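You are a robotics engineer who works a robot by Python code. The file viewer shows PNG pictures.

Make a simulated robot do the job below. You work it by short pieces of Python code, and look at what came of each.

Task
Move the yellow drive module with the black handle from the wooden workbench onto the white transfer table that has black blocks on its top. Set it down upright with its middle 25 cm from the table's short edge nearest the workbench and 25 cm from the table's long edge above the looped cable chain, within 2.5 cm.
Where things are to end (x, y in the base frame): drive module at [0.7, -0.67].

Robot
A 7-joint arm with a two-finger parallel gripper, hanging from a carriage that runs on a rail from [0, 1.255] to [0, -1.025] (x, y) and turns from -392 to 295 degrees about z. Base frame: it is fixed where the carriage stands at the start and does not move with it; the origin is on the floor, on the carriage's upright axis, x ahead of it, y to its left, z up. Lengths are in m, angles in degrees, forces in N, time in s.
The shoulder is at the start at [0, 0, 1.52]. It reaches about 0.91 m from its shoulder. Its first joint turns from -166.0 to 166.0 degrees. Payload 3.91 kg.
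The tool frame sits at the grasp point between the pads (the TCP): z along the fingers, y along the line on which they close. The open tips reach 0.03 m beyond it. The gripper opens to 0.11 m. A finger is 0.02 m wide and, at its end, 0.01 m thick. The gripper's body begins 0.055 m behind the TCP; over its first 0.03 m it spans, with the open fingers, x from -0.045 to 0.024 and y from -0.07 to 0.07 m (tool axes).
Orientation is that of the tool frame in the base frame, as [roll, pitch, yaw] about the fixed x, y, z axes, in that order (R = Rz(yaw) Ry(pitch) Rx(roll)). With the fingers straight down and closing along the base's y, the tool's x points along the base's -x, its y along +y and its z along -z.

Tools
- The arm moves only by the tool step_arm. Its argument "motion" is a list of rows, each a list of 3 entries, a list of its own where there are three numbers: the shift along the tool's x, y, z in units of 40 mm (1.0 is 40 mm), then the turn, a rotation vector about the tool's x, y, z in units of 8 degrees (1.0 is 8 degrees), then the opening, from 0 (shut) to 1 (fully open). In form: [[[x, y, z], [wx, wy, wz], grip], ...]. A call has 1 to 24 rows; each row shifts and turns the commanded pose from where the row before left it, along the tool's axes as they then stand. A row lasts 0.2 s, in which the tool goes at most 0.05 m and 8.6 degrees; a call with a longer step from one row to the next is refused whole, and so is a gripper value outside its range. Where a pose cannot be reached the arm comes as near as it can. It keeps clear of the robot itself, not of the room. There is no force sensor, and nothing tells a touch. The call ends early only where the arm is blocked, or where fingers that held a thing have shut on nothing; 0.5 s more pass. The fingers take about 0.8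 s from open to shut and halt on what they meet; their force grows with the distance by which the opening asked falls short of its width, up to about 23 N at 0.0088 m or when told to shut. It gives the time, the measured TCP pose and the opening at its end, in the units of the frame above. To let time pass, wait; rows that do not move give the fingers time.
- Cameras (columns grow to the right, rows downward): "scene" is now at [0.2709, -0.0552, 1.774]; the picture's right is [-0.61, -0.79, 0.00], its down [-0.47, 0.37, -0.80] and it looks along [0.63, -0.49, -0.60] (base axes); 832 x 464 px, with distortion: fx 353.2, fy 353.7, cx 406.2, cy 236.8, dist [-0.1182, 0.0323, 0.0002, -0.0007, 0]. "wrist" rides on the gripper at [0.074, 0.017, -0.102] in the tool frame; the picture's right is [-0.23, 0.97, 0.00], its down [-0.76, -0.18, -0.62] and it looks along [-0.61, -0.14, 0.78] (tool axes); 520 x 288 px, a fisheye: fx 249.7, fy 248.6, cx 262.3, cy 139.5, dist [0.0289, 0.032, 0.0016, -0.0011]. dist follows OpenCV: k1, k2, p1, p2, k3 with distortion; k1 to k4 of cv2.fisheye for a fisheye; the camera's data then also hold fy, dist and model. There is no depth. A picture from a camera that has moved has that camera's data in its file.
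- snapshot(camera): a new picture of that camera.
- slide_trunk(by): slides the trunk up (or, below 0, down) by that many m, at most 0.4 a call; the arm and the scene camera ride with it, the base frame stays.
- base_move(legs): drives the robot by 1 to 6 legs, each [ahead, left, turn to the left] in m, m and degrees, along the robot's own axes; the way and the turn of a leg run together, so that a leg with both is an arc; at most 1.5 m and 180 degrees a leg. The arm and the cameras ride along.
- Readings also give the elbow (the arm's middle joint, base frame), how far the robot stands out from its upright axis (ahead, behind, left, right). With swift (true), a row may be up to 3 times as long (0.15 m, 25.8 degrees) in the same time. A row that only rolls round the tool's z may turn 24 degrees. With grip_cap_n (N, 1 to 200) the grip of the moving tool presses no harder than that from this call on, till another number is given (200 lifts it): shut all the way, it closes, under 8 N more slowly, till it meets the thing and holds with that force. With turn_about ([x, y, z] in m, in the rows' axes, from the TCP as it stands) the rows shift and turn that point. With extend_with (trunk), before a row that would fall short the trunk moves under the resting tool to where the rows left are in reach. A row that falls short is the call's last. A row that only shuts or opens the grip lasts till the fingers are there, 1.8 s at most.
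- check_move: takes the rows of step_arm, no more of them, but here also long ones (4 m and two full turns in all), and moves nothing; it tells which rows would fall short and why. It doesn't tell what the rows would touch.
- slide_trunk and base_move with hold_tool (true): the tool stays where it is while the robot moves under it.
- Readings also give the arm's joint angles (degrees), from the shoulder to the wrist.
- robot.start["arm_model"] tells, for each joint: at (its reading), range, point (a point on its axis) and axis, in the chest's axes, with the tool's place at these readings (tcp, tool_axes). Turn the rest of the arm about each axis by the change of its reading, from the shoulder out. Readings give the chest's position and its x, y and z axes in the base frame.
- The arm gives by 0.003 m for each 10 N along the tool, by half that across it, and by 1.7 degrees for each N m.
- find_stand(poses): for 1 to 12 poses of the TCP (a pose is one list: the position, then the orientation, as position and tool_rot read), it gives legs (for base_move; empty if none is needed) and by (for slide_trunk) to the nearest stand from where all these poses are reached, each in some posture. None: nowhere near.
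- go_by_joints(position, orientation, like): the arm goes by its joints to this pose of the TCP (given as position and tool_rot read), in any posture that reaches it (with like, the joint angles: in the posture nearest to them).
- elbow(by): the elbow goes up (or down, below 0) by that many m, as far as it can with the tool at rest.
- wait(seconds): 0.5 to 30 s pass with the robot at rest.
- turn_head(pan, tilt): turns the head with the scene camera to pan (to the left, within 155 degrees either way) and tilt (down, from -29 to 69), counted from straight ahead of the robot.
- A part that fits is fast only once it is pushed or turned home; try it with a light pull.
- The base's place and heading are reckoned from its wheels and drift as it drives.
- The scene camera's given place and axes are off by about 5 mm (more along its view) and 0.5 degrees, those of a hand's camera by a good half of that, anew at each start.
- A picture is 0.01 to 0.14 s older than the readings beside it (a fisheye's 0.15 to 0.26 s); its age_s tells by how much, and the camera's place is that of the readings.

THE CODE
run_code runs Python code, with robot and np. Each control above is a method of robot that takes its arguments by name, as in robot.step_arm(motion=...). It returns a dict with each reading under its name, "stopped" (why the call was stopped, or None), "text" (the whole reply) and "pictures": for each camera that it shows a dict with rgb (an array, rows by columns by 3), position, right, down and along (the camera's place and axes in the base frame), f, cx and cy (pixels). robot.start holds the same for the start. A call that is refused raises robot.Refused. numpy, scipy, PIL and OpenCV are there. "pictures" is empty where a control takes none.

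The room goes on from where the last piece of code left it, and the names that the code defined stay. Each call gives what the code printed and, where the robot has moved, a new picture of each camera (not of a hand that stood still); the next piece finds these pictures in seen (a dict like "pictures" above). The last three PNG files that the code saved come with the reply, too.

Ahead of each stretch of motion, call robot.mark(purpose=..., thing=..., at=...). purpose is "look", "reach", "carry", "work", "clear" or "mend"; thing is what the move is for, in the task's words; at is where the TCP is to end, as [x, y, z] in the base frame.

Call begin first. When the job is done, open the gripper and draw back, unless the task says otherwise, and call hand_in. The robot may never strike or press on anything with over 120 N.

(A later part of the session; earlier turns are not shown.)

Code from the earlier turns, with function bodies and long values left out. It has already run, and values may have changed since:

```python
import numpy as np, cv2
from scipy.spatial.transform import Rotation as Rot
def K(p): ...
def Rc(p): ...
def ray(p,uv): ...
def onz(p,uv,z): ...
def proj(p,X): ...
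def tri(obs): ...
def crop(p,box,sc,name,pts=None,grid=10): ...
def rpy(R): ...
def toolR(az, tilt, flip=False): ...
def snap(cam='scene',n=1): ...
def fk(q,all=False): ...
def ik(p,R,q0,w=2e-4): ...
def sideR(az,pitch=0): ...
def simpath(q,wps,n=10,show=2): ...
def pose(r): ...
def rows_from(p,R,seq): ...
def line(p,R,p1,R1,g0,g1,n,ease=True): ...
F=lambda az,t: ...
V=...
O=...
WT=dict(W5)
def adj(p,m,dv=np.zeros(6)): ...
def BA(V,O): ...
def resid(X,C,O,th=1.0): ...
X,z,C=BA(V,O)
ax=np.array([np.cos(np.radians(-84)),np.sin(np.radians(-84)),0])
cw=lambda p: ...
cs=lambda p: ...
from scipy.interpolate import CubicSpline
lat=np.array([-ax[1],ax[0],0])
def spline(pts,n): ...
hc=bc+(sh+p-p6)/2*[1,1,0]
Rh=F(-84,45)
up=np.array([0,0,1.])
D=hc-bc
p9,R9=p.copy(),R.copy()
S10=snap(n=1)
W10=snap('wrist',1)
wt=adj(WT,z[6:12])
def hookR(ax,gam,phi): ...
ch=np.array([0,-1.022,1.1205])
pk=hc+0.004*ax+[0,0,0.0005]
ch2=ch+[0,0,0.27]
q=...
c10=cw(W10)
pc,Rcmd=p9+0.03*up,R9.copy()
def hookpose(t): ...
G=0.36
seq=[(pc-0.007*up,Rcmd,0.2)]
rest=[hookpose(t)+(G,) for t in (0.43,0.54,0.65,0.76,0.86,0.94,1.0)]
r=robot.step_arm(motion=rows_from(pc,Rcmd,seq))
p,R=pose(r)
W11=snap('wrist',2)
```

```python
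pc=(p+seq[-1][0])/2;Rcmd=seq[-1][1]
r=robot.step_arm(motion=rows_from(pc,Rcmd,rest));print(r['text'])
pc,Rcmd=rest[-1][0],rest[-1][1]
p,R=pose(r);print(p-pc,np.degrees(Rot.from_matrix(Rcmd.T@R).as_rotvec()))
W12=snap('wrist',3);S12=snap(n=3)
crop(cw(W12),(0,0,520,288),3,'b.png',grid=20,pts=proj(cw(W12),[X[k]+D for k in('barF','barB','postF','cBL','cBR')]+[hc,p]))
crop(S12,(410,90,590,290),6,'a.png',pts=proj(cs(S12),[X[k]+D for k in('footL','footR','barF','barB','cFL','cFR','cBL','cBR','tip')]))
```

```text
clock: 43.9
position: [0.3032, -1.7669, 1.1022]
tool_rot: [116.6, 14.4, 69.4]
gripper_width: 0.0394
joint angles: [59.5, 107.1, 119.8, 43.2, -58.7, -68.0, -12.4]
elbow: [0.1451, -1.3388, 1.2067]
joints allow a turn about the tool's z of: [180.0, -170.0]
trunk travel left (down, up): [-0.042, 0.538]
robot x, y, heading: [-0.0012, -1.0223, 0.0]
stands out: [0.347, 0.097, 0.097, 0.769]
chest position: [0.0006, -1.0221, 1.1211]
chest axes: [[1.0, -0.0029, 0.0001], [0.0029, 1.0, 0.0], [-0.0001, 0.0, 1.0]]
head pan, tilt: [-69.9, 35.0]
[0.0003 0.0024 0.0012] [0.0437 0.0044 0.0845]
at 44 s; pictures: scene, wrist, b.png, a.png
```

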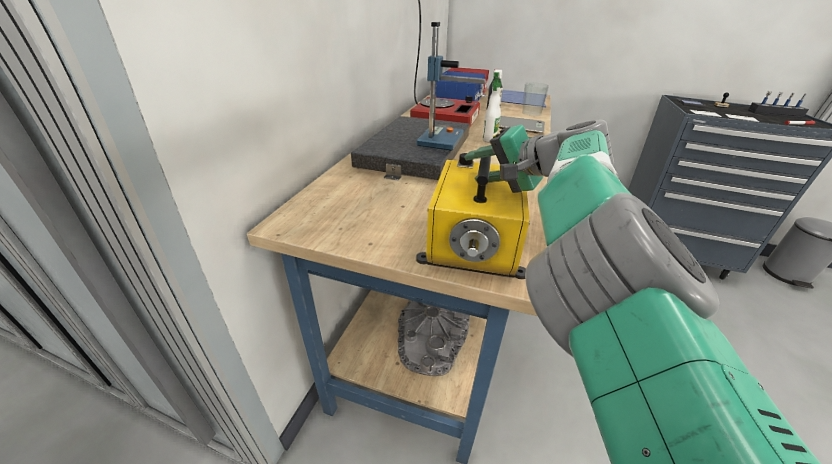

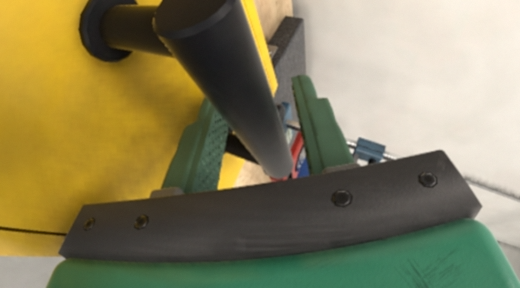

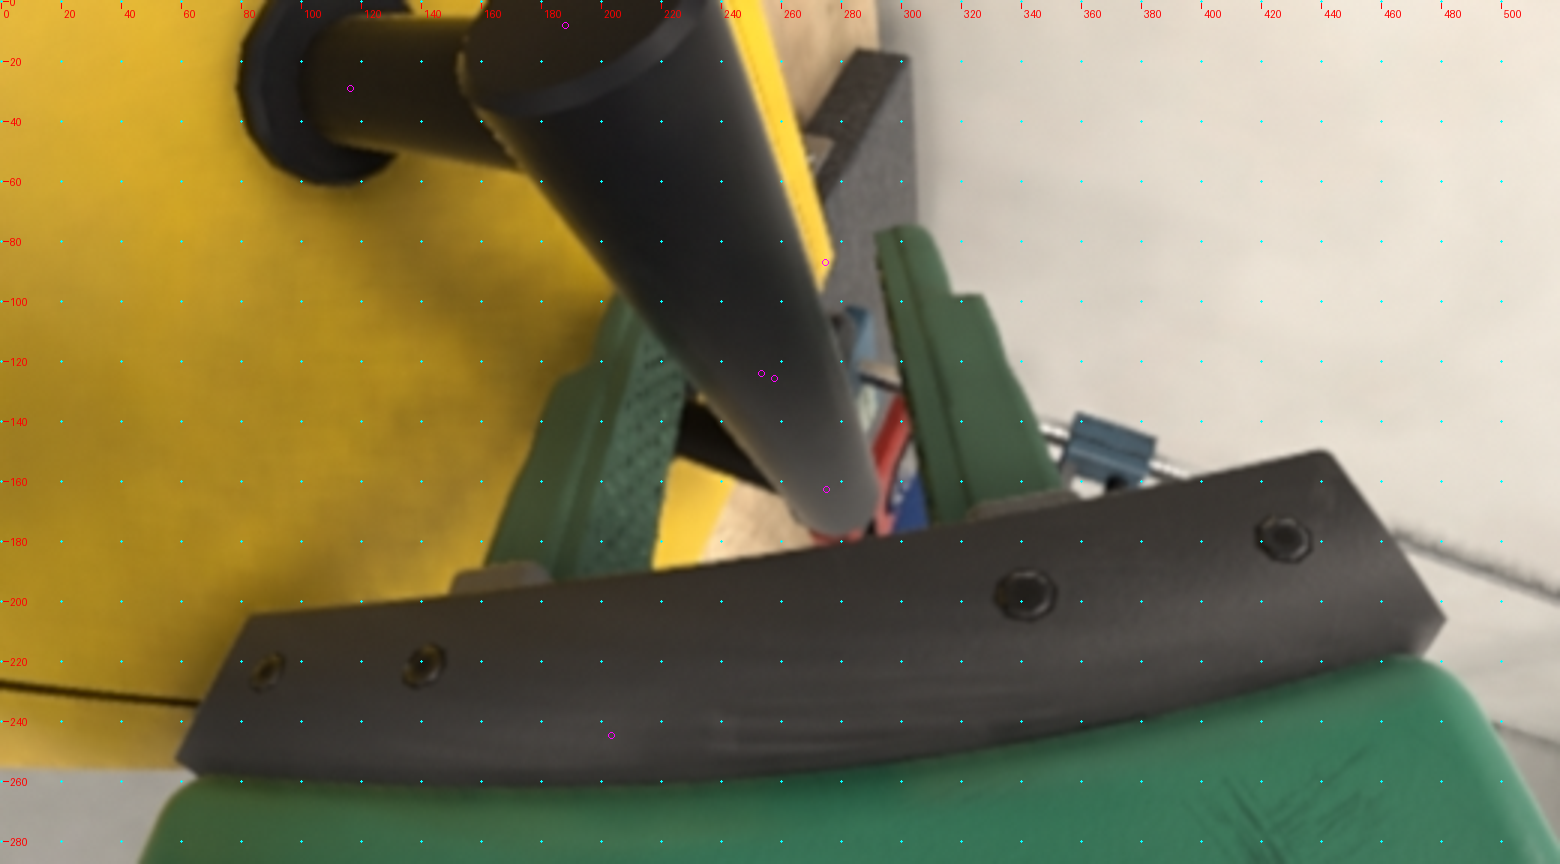

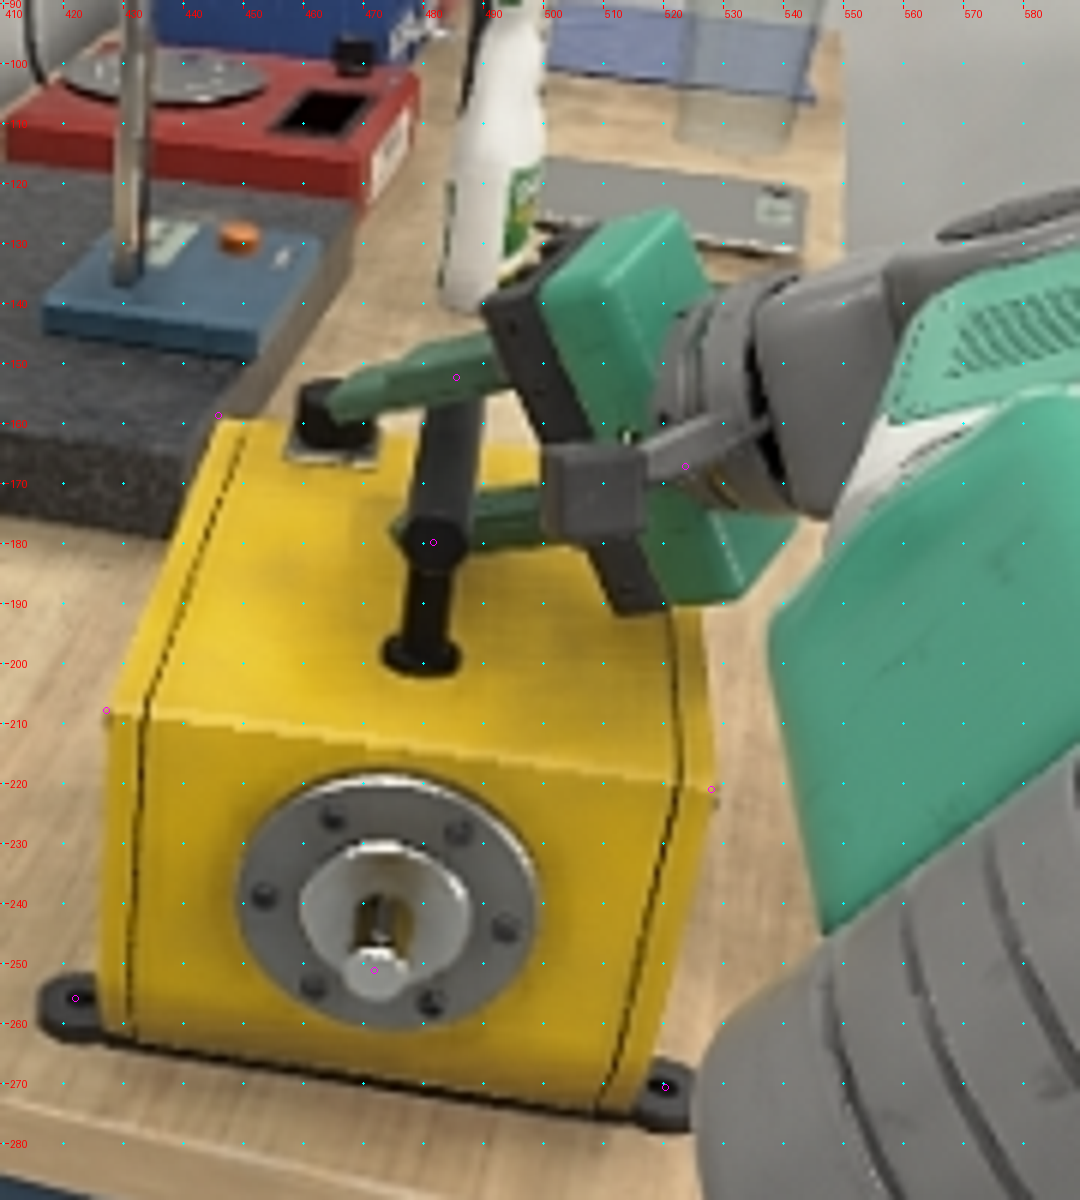

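```python
p12,R12=p.copy(),R.copy();r12=r
robot.mark(purpose="carry",thing="yellow drive module",at=(p+[0,0,0.3]).round(3).tolist())
seq=[(pc,Rcmd,0.0)]+[(pc+d*up,Rcmd,0.0) for d in (0.002,0.006,0.011,0.016)]
r=robot.step_arm(motion=rows_from(pc,Rcmd,seq));print(r['text']);pc=seq[-1][0]
W13=snap('wrist',1);S13=snap(n=1)
p,R=pose(r);print(p-p12,np.degrees(Rot.from_matrix(R@R12.T).as_rotvec()))
print('fk',fk(np.array(r['joint angles']))[0]-fk(np.array(r12['joint angles']))[0])
crop(W13,(0,0,520,288),3,'b.png',grid=20)
crop(S13,(410,90,590,290),6,'a.png',pts=proj(cs(S13),[X[k]+D+p-p12 for k in('footL','footR','barF','barB','cFL','cFR','cBL','cBR','tip')]))
```

```text
clock: 45.7
position: [0.3021, -1.767, 1.1042]
tool_rot: [116.8, 13.7, 69.1]
gripper_width: 0.0209
joint angles: [60.0, 107.0, 119.3, 41.5, -58.9, -67.8, -10.3]
elbow: [0.1426, -1.3352, 1.2064]
joints allow a turn about the tool's z of: [180.0, -170.0]
trunk travel left (down, up): [-0.042, 0.538]
robot x, y, heading: [-0.0012, -1.0222, 0.0]
stands out: [0.343, 0.098, 0.1, 0.766]
chest position: [-0.0008, -1.0187, 1.1204]
chest axes: [[1.0, -0.0029, -0.0012], [0.0029, 1.0, 0.0029], [0.0012, -0.0029, 1.0]]
head pan, tilt: [-69.9, 35.0]
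[-0.0011 -0.0001  0.002 ] [ 0.7233 -0.0666 -0.3485]
fk [ 0.0016 -0.0018  0.0062]
at 46 s; pictures: scene, wrist, b.png, a.png
```

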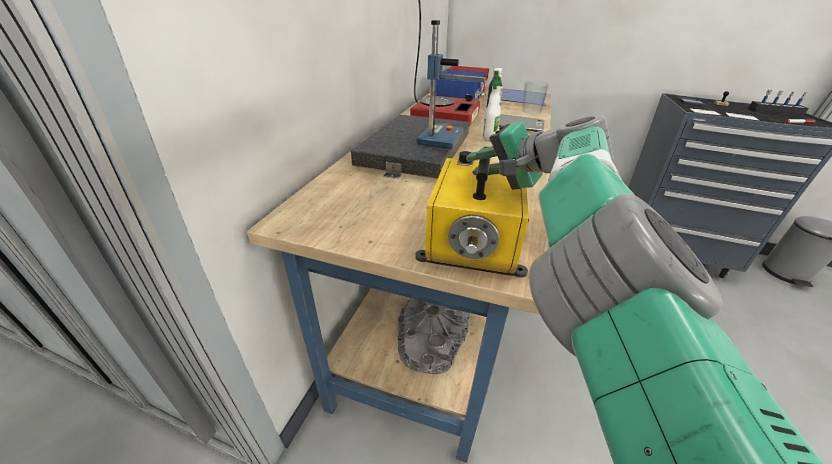

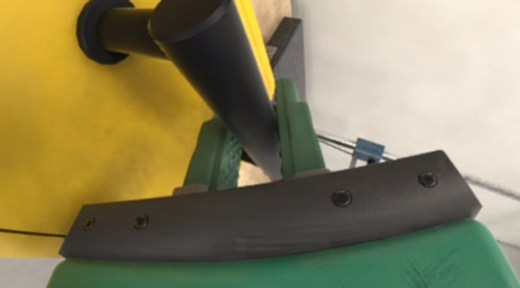

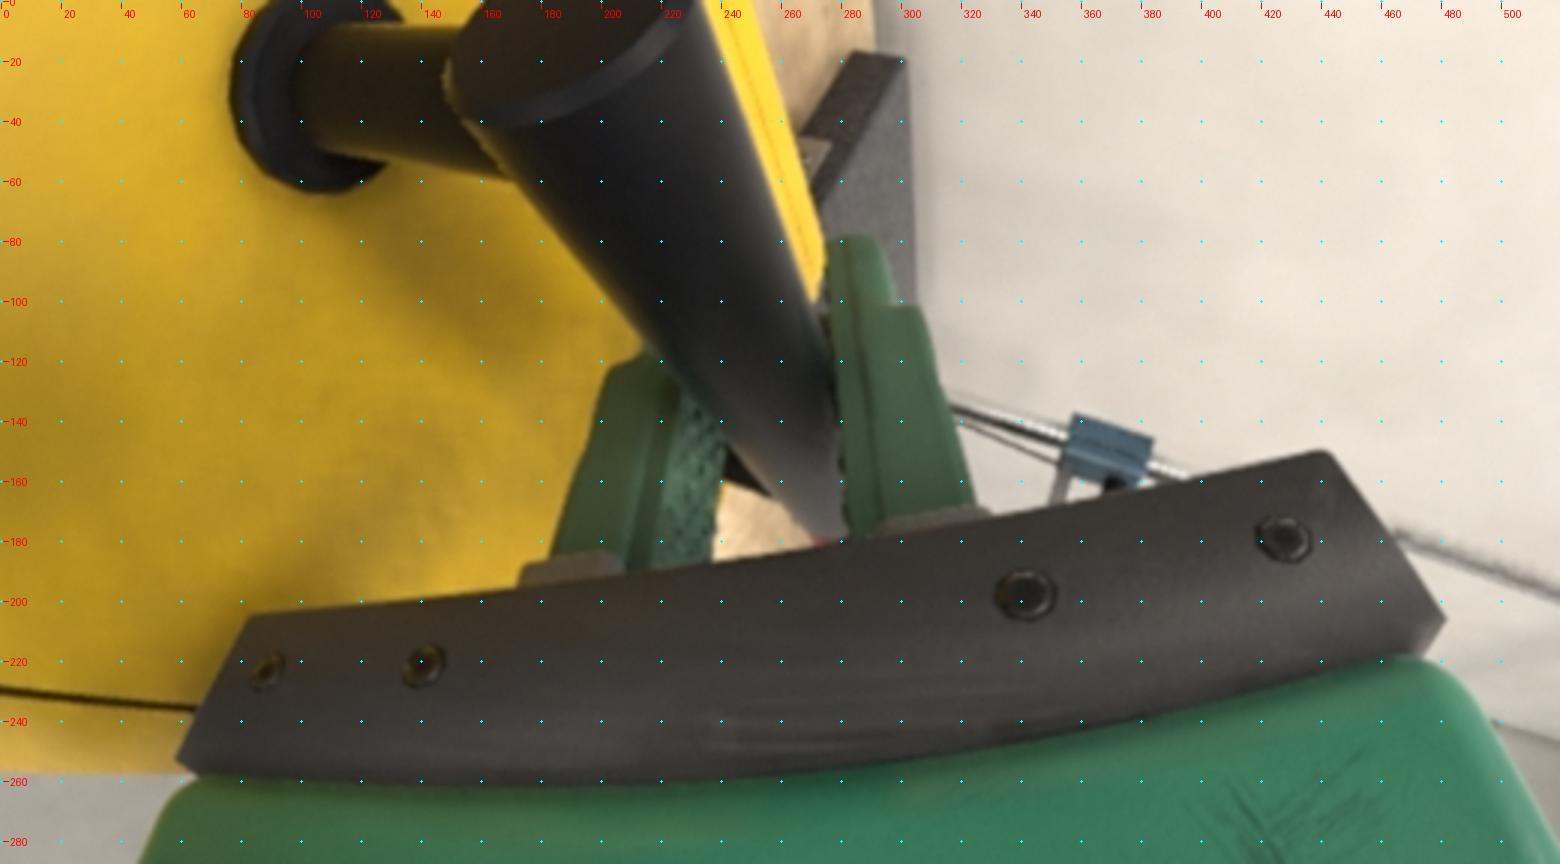

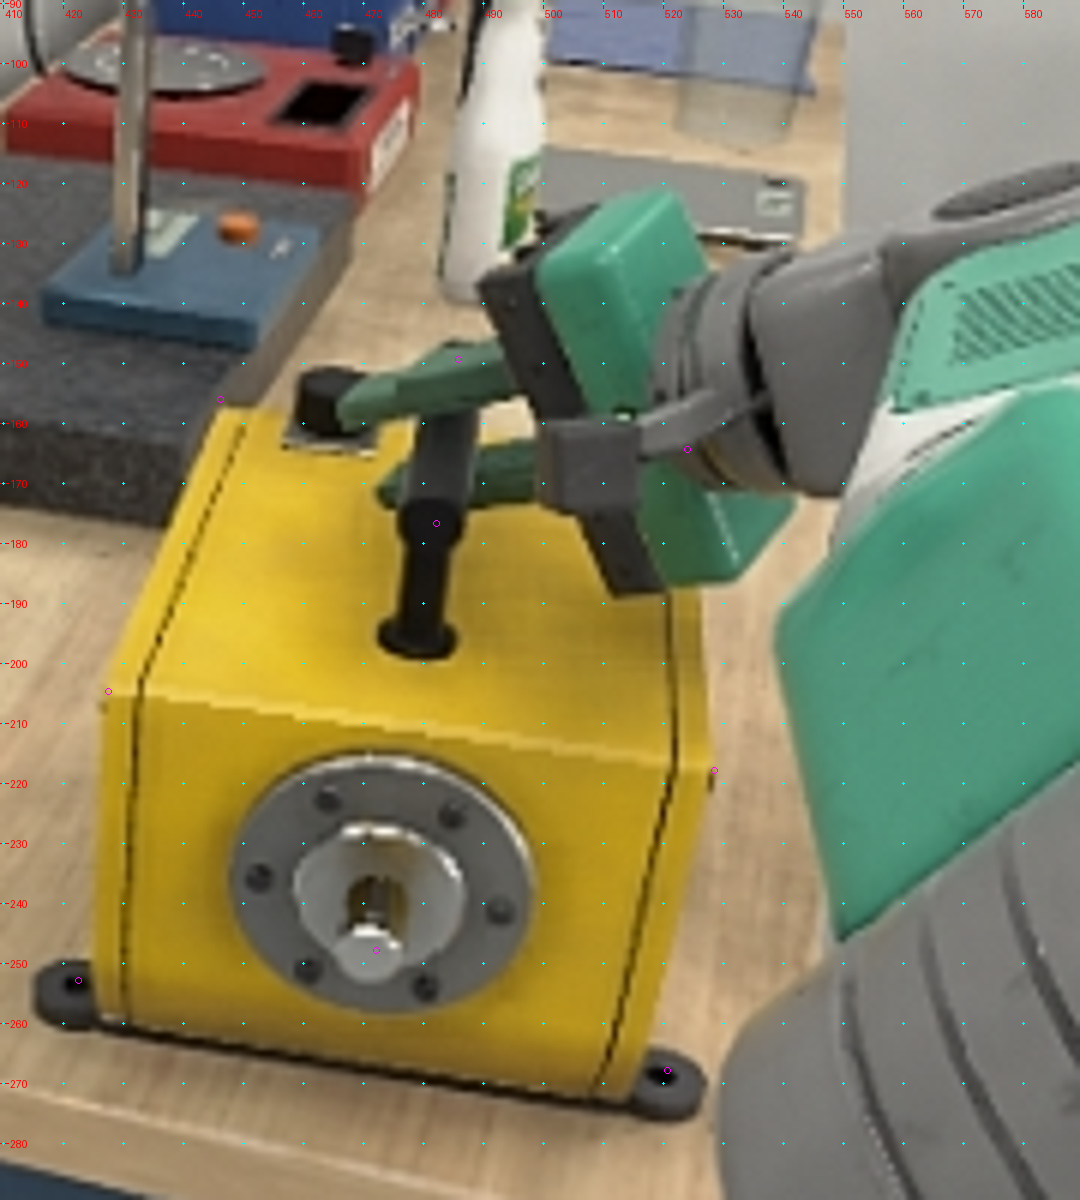

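```python
r13=r
seq=[(pc+d*up,Rcmd,0.0) for d in (0.003,0.007,0.011,0.014)]
r=robot.step_arm(motion=rows_from(pc,Rcmd,seq));print(r['text']);pc=seq[-1][0]
W14=snap('wrist',1);S14=snap(n=1)
p,R=pose(r);print(p-p12,np.degrees(Rot.from_matrix(R@R12.T).as_rotvec()))
print('fk',fk(np.array(r['joint angles']))[0]-fk(np.array(r12['joint angles']))[0])
crop(W14,(0,0,520,288),3,'b.png',grid=20)
crop(S14,(410,90,590,290),6,'a.png',pts=proj(cs(S14),[X[k]+D+p-p12 for k in('footL','footR','barF','barB','cFL','cFR','cBL','cBR','tip')]))
```

```text
clock: 46.8
position: [0.3031, -1.766, 1.1199]
tool_rot: [117.0, 13.5, 69.3]
gripper_width: 0.0209
joint angles: [60.5, 107.6, 118.2, 39.9, -59.4, -68.5, -8.1]
elbow: [0.1401, -1.3381, 1.2117]
joints allow a turn about the tool's z of: [180.0, -170.0]
trunk travel left (down, up): [-0.042, 0.538]
robot x, y, heading: [-0.0012, -1.0223, 0.0]
stands out: [0.342, 0.098, 0.1, 0.765]
chest position: [-0.001, -1.0186, 1.1207]
chest axes: [[1.0, -0.003, -0.0013], [0.003, 1.0, 0.0031], [0.0013, -0.0031, 1.0]]
head pan, tilt: [-69.9, 35.0]
[-0.0001  0.0009  0.0177] [ 0.9791  0.0459 -0.1964]
fk [ 0.0012 -0.0015  0.0215]
at 47 s; pictures: scene, wrist, b.png, a.png
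```

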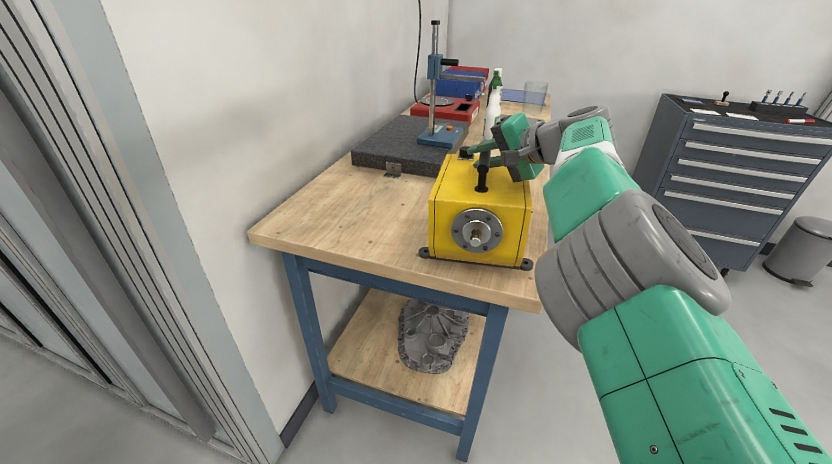

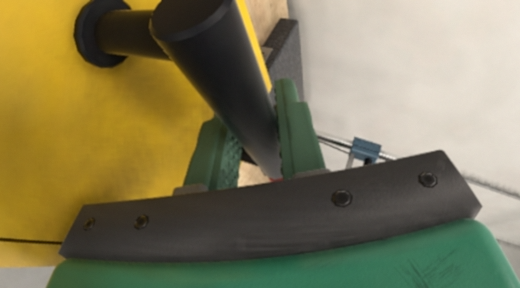

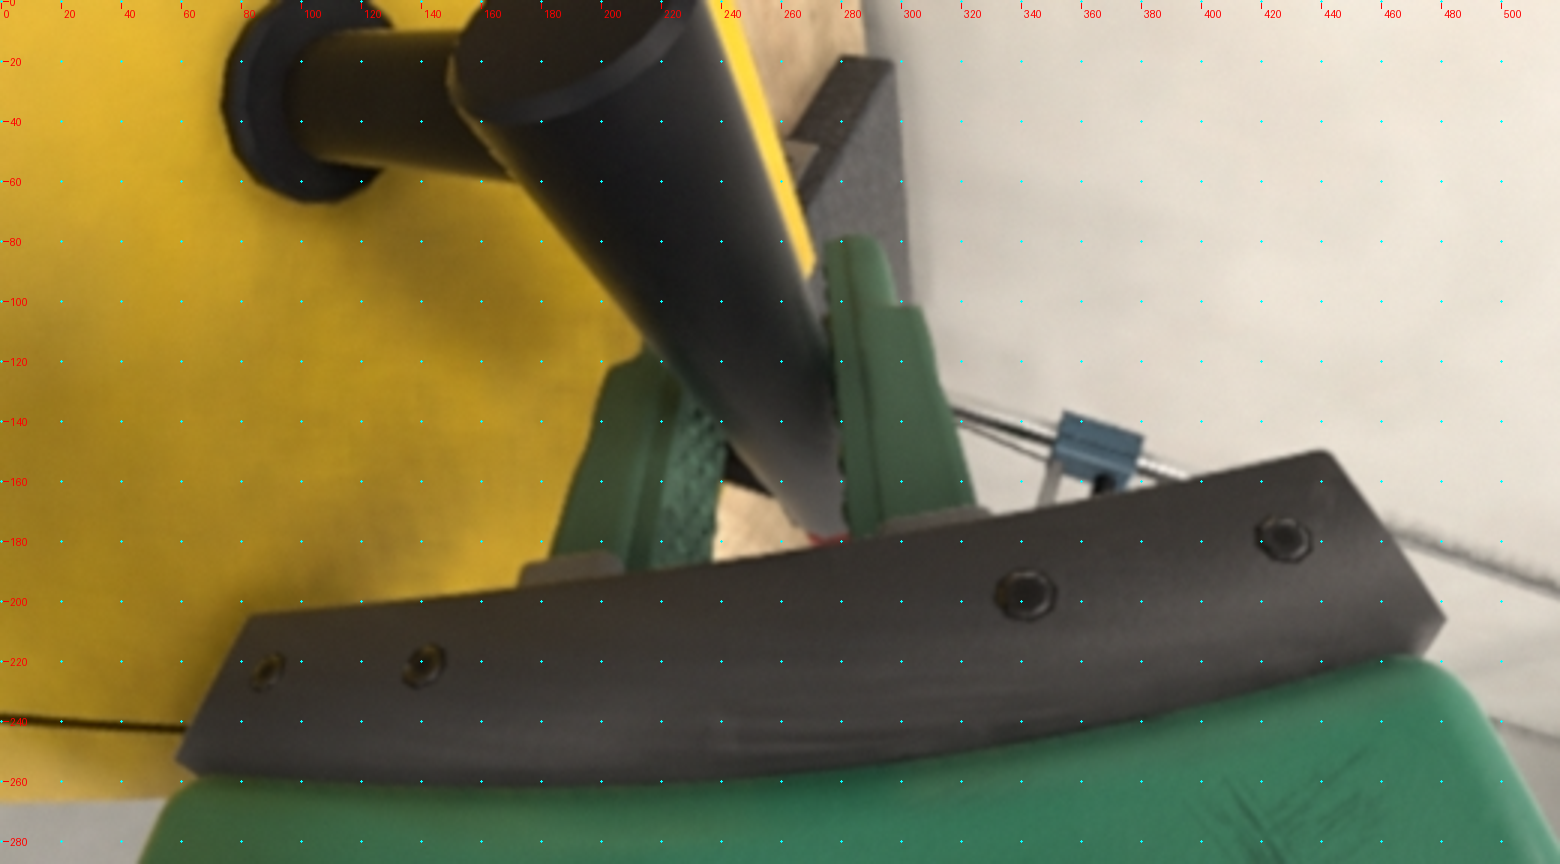

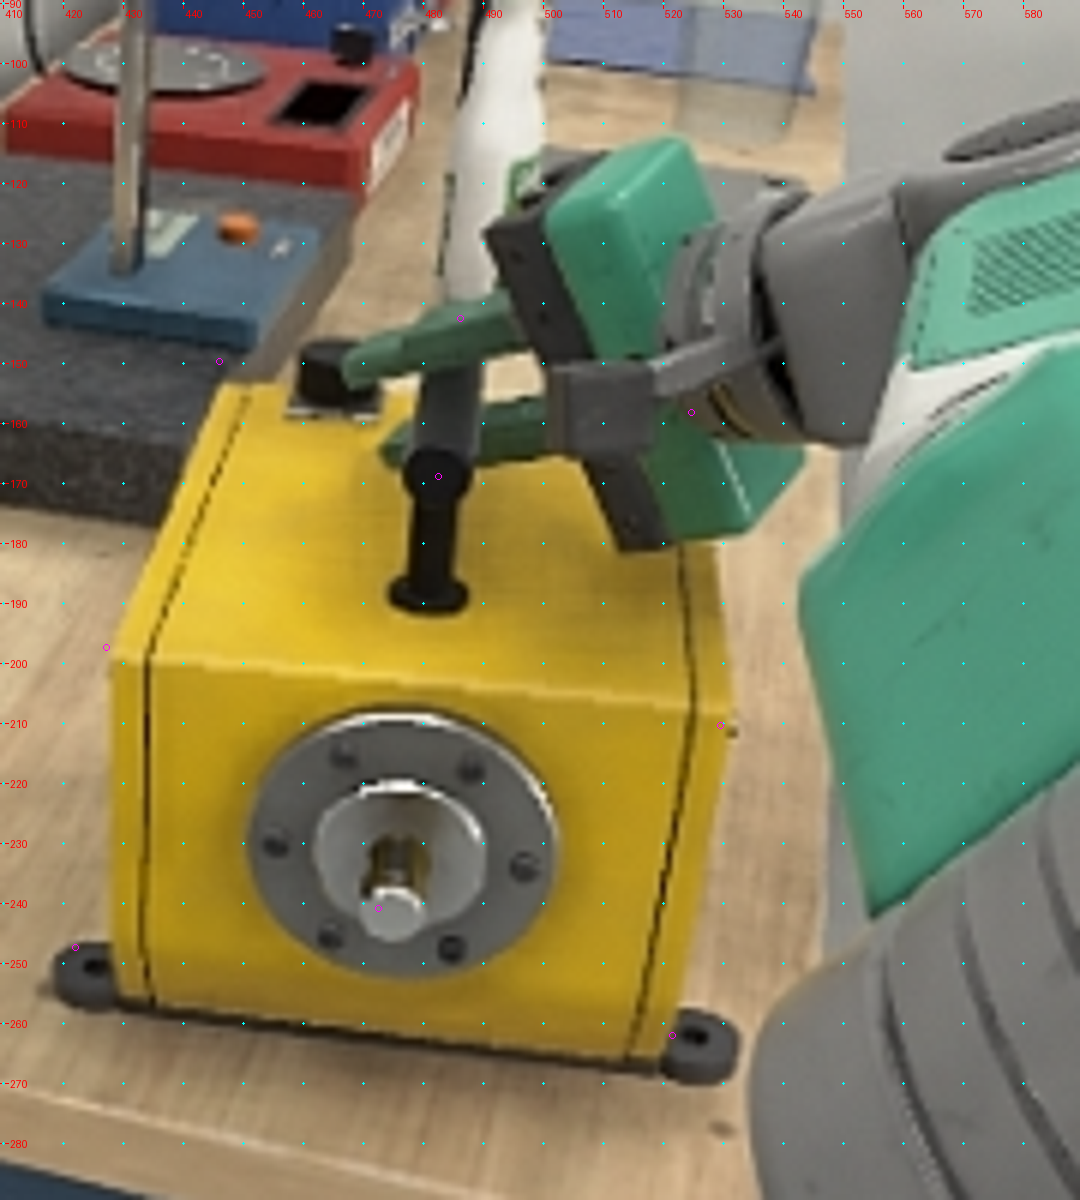

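```python
seq=line(pc,Rcmd,pc+0.006*up,hookR(ax,30,21),0,0,6)
r=robot.step_arm(motion=rows_from(pc,Rcmd,seq));print(r['text']);pc,Rcmd=seq[-1][:2]
W15=snap('wrist',1);S15=snap(n=1)
p,R=pose(r);p15,R15=p,R;print(p-p12)
crop(S15,(410,90,590,290),6,'a.png',pts=proj(cs(S15),[X[k]+D+p-p12 for k in('footL','footR','barF','barB','cFL','cFR','cBL','cBR','tip')]))
r=robot.turn_head(pan=20,tilt=35);print(r['clock'],r['gripper_width'])
W16=snap('wrist',1)
def baredge(Wp):
    g=cv2.GaussianBlur(Wp['rgb'][...,0].astype(float),(0,0),1)
    out=[]
    for u in (110,130,145):
        col=g[:100,u];th=(col[30]+col[85])/2;i=np.argmax(col[30:]>th)+30;out.append(round(i-(col[i]-th)/(col[i]-col[i-1]),2))
    for v in (70,90):
        row=g[v,150:230];th=(row[0]+row[-10])/2;i=np.argmax(row<th);out.append(round(150+i-(row[i]-th)/(row[i]-row[i-1]),2))
    return np.array(out)
for w in (W13,W14,W15,W16):print(baredge(w))
crop(W16,(0,0,520,288),3,'b.png',grid=20)
```

```text
clock: 48.4
position: [0.3022, -1.7657, 1.1277]
tool_rot: [109.1, 9.3, 67.6]
gripper_width: 0.0208
joint angles: [61.0, 107.0, 119.2, 41.6, -51.0, -70.4, -9.0]
elbow: [0.1387, -1.34, 1.2057]
joints allow a turn about the tool's z of: [180.0, -170.0]
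trunk travel left (down, up): [-0.042, 0.538]
robot x, y, heading: [-0.0012, -1.0223, 0.0]
stands out: [0.341, 0.098, 0.1, 0.766]
chest position: [-0.0024, -1.0181, 1.1187]
chest axes: [[1.0, -0.0029, -0.0013], [0.0029, 1.0, 0.003], [0.0013, -0.003, 1.0]]
head pan, tilt: [-69.9, 35.0]
[-0.001   0.0012  0.0255]
50.4 0.0209
[ 65.97  51.36  53.76 180.87 198.08]
[ 68.66  53.63  55.38 182.37 199.15]
[ 78.62  63.02  63.24 181.03 199.17]
[ 78.92  63.75  63.9  180.9  199.17]
at 50 s; pictures: scene, wrist, a.png, b.png
```

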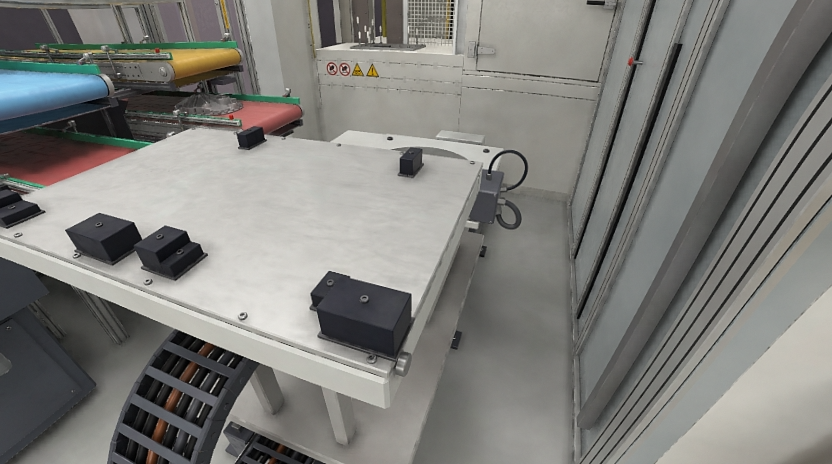

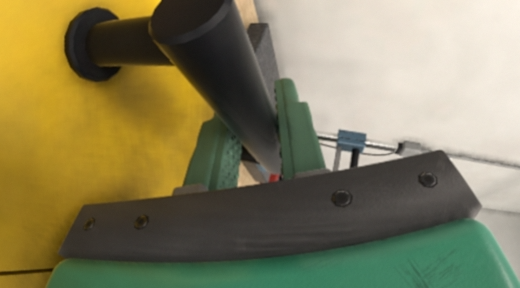

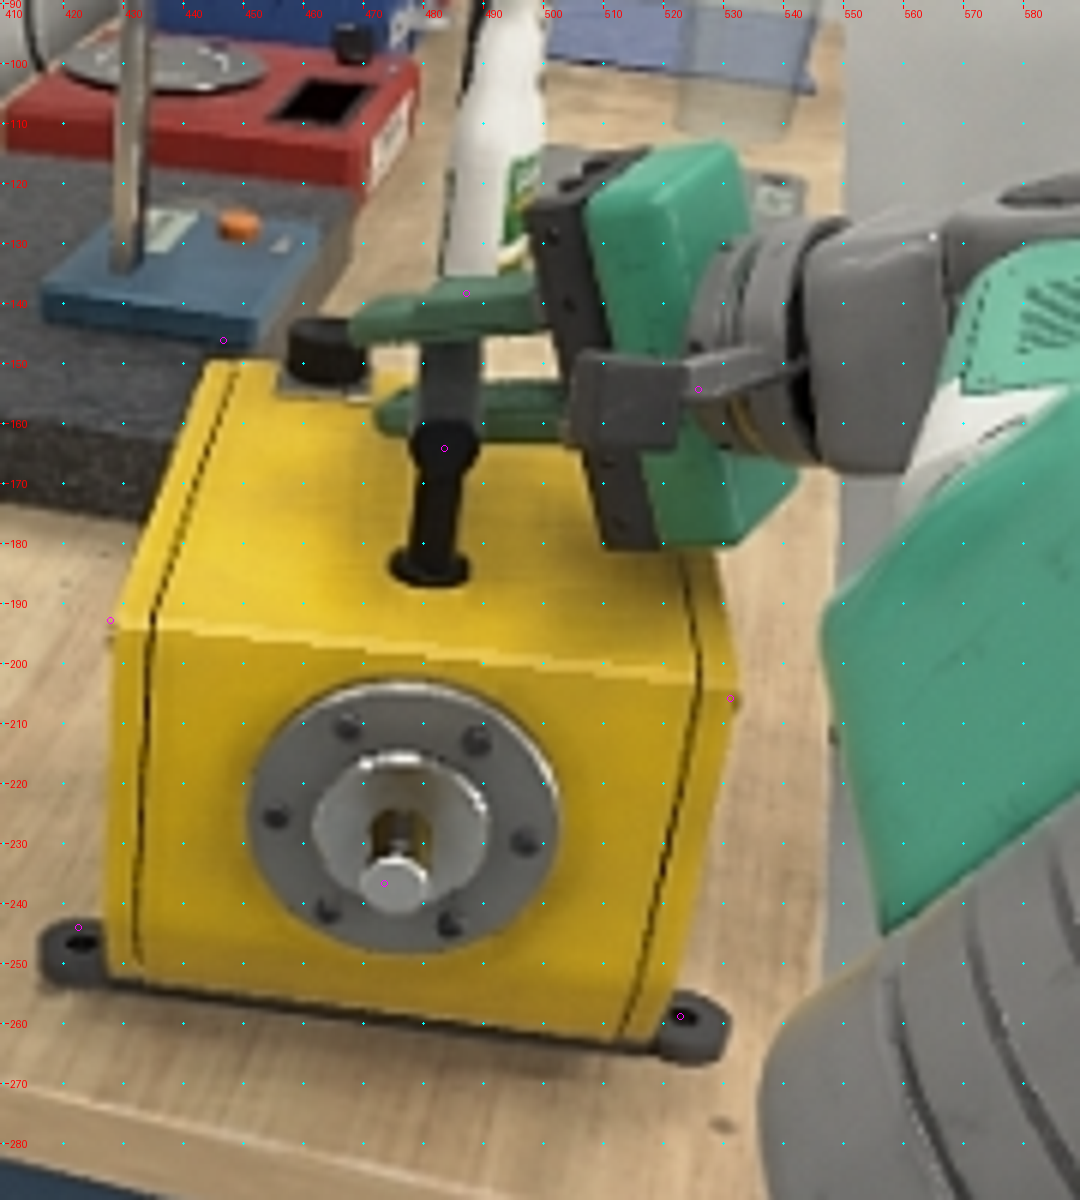

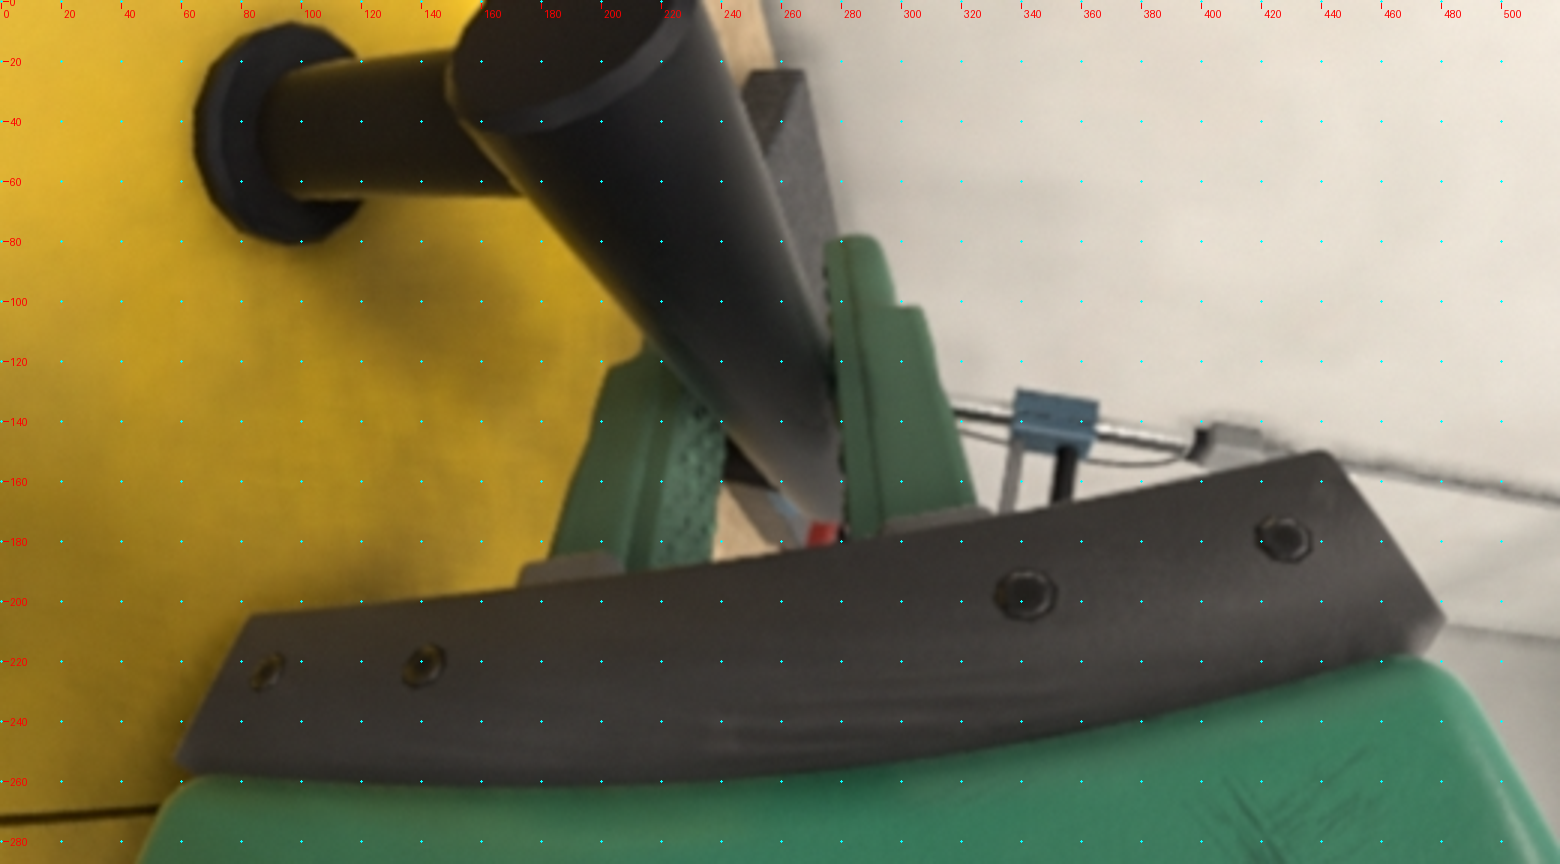

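```python
S16=snap(n=2)
robot.mark(purpose="carry",thing="yellow drive module",at=(p+[0,0,0.27]).round(3).tolist())
r=robot.slide_trunk(by=0.27);print(r['text'])
pc=pc+0.27*up
S17=snap(n=2);W17=snap('wrist',1);print(baredge(W17))
crop(S16,(0,110,520,420),3,'a.png',grid=20)
crop(S17,(0,170,520,464),3,'b.png',grid=20)
```

```text
clock: 54.2
position: [0.3017, -1.7675, 1.3945]
tool_rot: [108.9, 9.6, 67.7]
gripper_width: 0.0209
joint angles: [60.7, 107.0, 119.2, 42.2, -50.7, -70.6, -9.7]
elbow: [0.1395, -1.3385, 1.4754]
trunk travel left (down, up): [-0.312, 0.268]
robot x, y, heading: [-0.0012, -1.0222, 0.0]
stands out: [0.342, 0.098, 0.121, 0.766]
chest position: [-0.0013, -1.0197, 1.3887]
chest axes: [[1.0, -0.003, -0.0013], [0.003, 1.0, 0.0032], [0.0013, -0.0032, 1.0]]
head pan, tilt: [20.1, 35.0]
[ 78.89  63.9   64.21 180.3  199.23]
at 54 s; pictures: scene, wrist, a.png, b.png
```

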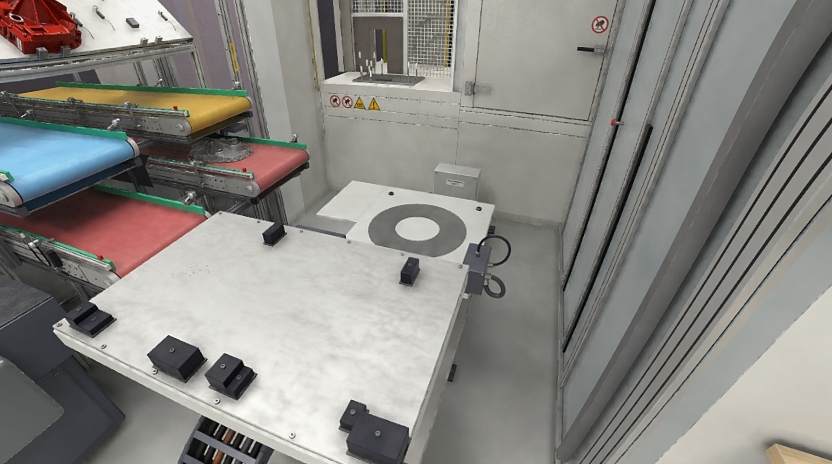

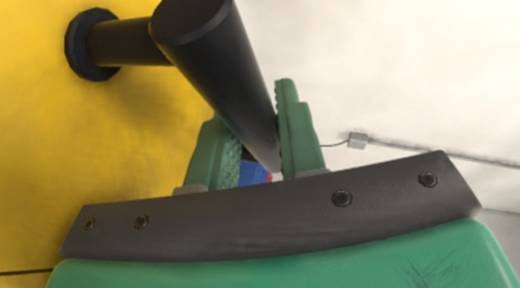

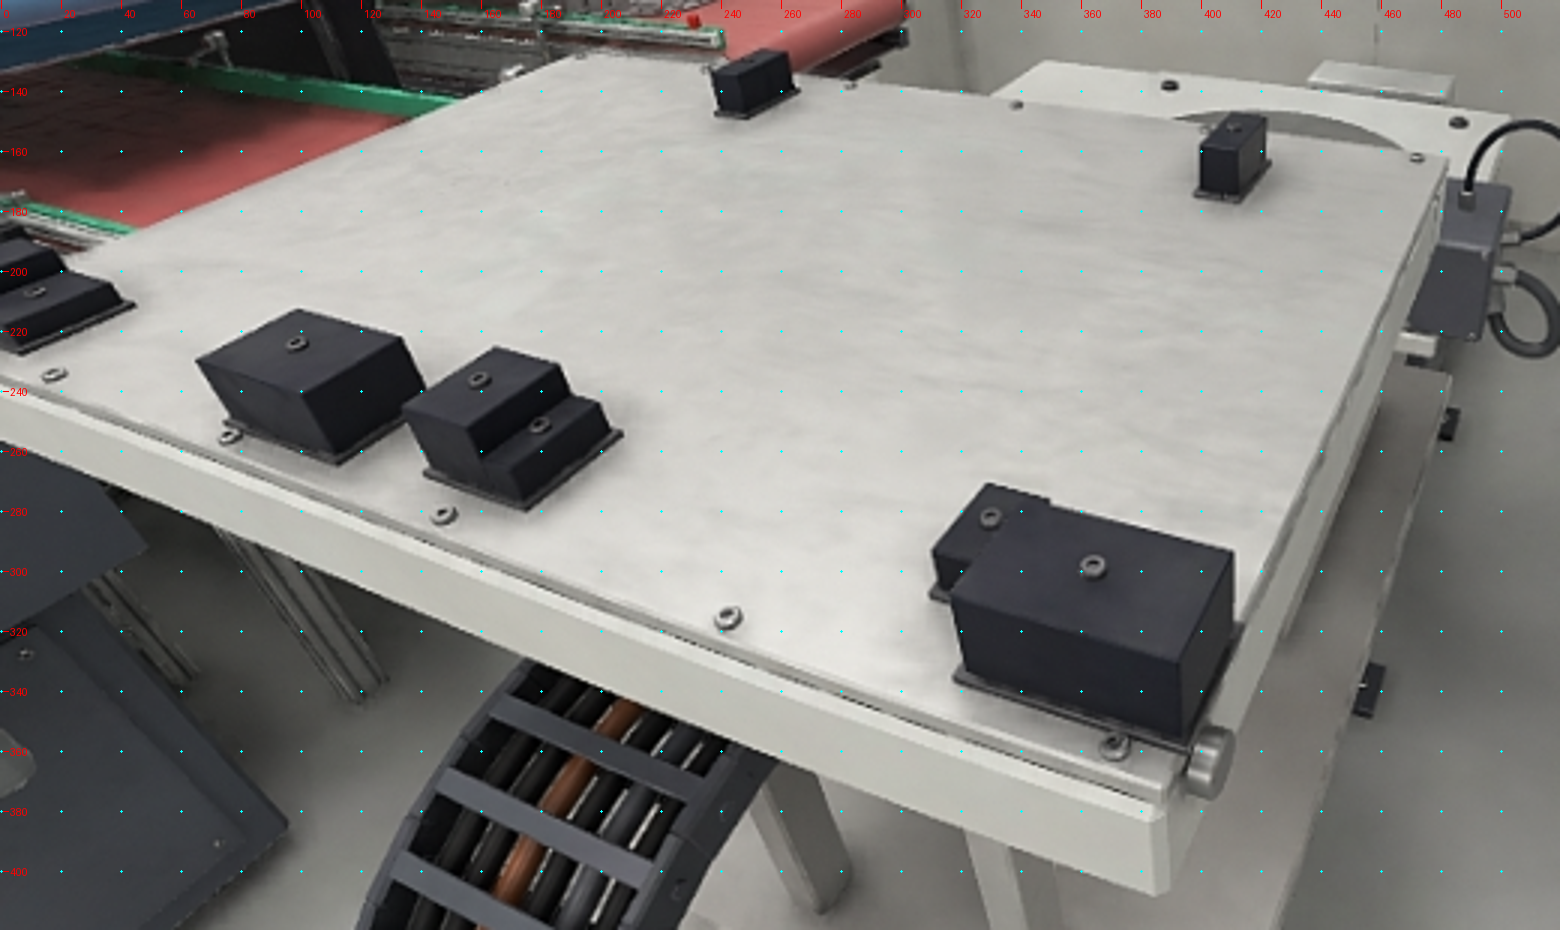

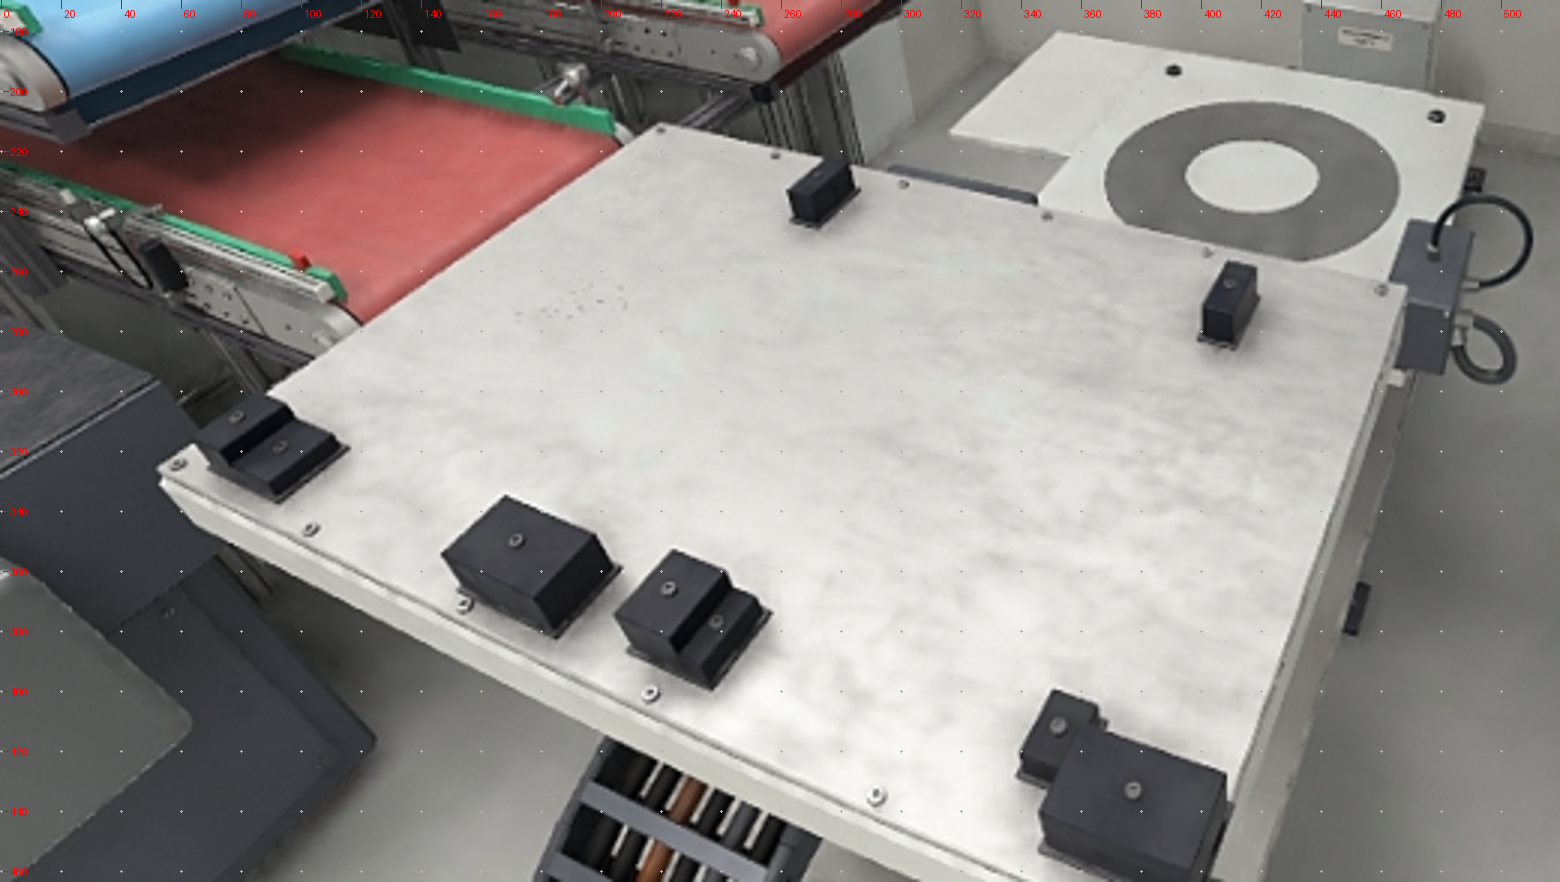

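```python
a_=lambda x,y:(x/3-0.5,y/3+110-0.5);b_=lambda x,y:(x/3-0.5,y/3+170-0.5);h_=lambda x,y:(x/2-0.25,y/2-0.25)
V.update({'S16':(S16,'s',2),'S17':(S17,'s',2)})
O['tscrew'].update({'S16':a_(1417,157.5),'S17':b_(1382,290)})
O['bscrew'].update({'S16':a_(1093,565),'S17':b_(1133.5,790.5)})
O.update({'s1':{'S16':a_(729,616),'S17':b_(876.5,794.5),'S0':(569.8,316.7),'S1':(406.2,296.2)},
's2':{'S16':a_(443,513.5),'S17':b_(650.5,693),'S0':h_(1069.5,698.5),'S1':h_(770,678)},
's3':{'S16':a_(230,436),'S17':b_(464,604),'S0':h_(982,777),'S1':h_(715,784)},
's4':{'S16':a_(54,375),'S17':b_(310.5,529),'S0':h_(872.5,867.5)},
'f1':{'S16':a_(1017,105),'S17':b_(1047,216),'S0':h_(807.5,490),'S1':h_(454,577)},
'f2':{'S16':a_(851,85),'S17':b_(904,184),'S0':h_(724,530),'S1':h_(372,652)},
'k1':{'S16':a_(990.5,516),'S17':b_(1058,724.5)},
'k2':{'S16':a_(540,424),'S17':b_(717,621.5)},
'k3':{'S16':a_(479,378.5),'S17':b_(669,588)},
'k4':{'S16':a_(296,342.5),'S17':b_(516.5,540)},
'k5':{'S16':a_(1234,127),'S17':b_(1230,284)},
'base2':{'S16':a_(526,511),'S17':b_(712,690)},
'base2b':{'S16':a_(624,434),'S17':b_(773,613)},
'tc':{'S16':a_(1449,157),'S17':b_(1407,287)}})
X2,z2,C2=BA(V,O);resid(X2,C2,O)
for k in ['knot','barF','footL','tscrew','bscrew']+list(O)[-14:]:print(k,X2[k])
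zt=np.mean([X2[k][2] for k in('base2','base2b','tc')]);print(zt)
print('long edge',onz(C2['S16'],[a_(1160,785),a_(700,628),a_(300,488)],zt),onz(C2['S17'],[b_(157,468),b_(700,733)],zt))
print('short edge',onz(C2['S16'],[a_(1270,547),a_(1370,327)],zt),onz(C2['S17'],[b_(1240,775),b_(1340,482)],zt))
```

```text
rms 0.40975548196479844 scene [ 0.0019  0.0027 -0.0022] [ 0.1797  0.2542 -0.082 ] wrist [0.0032 0.0006 0.0073] [ 0.0714  0.0764 -0.0882] odo [-0.0009 -0.0016] fing [ 0.0024 -0.0003 -0.0004]
knot [ 0.297  -1.7353  0.8969]
barF [ 0.3187 -1.9152  1.1009]
footL [ 0.4241 -1.9097  0.9039]
tscrew [ 0.9535 -0.8911  1.0956]
bscrew [ 0.4951 -0.872   1.1367]
s1 [ 0.4622 -0.7393  1.0956]
s2 [ 0.4618 -0.5865  1.096 ]
s3 [ 0.4614 -0.4349  1.0961]
s4 [ 0.4612 -0.2834  1.0962]
f1 [ 0.9533 -0.5873  1.0958]
f2 [ 0.9537 -0.435   1.0958]
k1 [ 0.5205 -0.8177  1.1193]
k2 [ 0.505  -0.6066  1.1171]
k3 [ 0.505  -0.5775  1.1336]
k4 [ 0.4945 -0.4652  1.1345]
k5 [ 0.8794 -0.7859  1.1299]
base2 [ 0.4774 -0.6178  1.0948]
base2b [ 0.5318 -0.6191  1.0958]
tc [ 0.9661 -0.9103  1.0942]
1.0949222450038787
long edge [[ 0.4538 -0.9101  1.0949]
 [ 0.4542 -0.7327  1.0949]
 [ 0.4501 -0.506   1.0949]] [[ 0.4534 -0.1183  1.0949]
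 [ 0.4541 -0.6291  1.0949]]
short edge [[ 0.5642 -0.9099  1.0949]
 [ 0.7317 -0.9096  1.0949]] [[ 0.5389 -0.9114  1.0949]
 [ 0.7485 -0.9096  1.0949]]
at 54 s; pictures: none, as the robot has not moved
```

```python
z=z2
print('machine corner',onz(C2['S2'],[(337,421),(348,405)],0))
p,R=pose(r);p17,R17=p,R
goal=np.array([0.702,-0.664,p[2]])
cp=np.array([p,[0.47,-1.40,p[2]],[0.61,-1.02,p[2]],goal])
d=np.r_[0,np.cumsum(np.linalg.norm(np.diff(cp,axis=0),axis=1))];cur=CubicSpline(d,cp,bc_type='natural');Ltot=d[-1]
v=np.array([.1,.3,.55,.8,.95]+[1]*14+[.95,.8,.55,.3,.1])*0.048;sv=np.cumsum(v)
Rz=lambda a:Rot.from_euler('z',a,degrees=True).as_matrix()
off=pc-p;Rbase=Rcmd.copy();print(off,Ltot,sv[-1])
seqC=[(cur(s_)+off,Rz(84*s_/Ltot)@Rbase,0.0) for s_ in sv]
print(seqC[-1][0],min(np.linalg.norm(a[:2]-[0.83,-1.33]) for a,_,_ in seqC))
print(robot.check_move(motion=rows_from(pc,Rcmd,seqC))['text'])
full=seqC[::2]+[(goal+off,Rz(84)@Rbase,0),(goal+off-0.11*up,Rz(84)@Rbase,0)]
print(robot.check_move(motion=rows_from(pc,Rcmd,full))['text'])
chn=np.array(r['chest position'])
q=simpath(np.array(r['joint angles']),[(a-chn,b) for a,b,_ in full[1::2]],n=2)
```

```text
machine corner [[ 0.8584 -1.4042  0.    ]
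 [ 0.8458 -1.5045  0.    ]]
[ 0.0012 -0.0018  0.0125] 1.176868990359981 0.9312000000000001
[ 0.6444 -0.9044  1.407 ] 0.3067349827219619
every row is in reach
every row is in reach
2 [ 53. 112. 119.  55. -51. -76. -16.] 0.0 elbow [ 0.17 -0.29  0.11]

2 [ 30. 123. 117.  87. -55. -86. -31.] 0.0 elbow [ 0.25 -0.18  0.18]

2 [  4. 124. 106. 105. -52. -94. -35.] 0.0 elbow [ 0.3  -0.05  0.19]

2 [-20. 124. 101. 113. -50. -93. -35.] 0.0 elbow [0.29 0.07 0.19]

2 [-39. 124. 103. 110. -47. -86. -32.] 0.0 elbow [0.26 0.16 0.19]

2 [-46. 122. 106. 101. -46. -80. -28.] 0.0 elbow [0.24 0.2  0.18]

2 [-45. 104. 119.  65. -38. -66. -24.] 0.0 elbow [0.27 0.22 0.07]
at 54 s; pictures: scene, wrist
```

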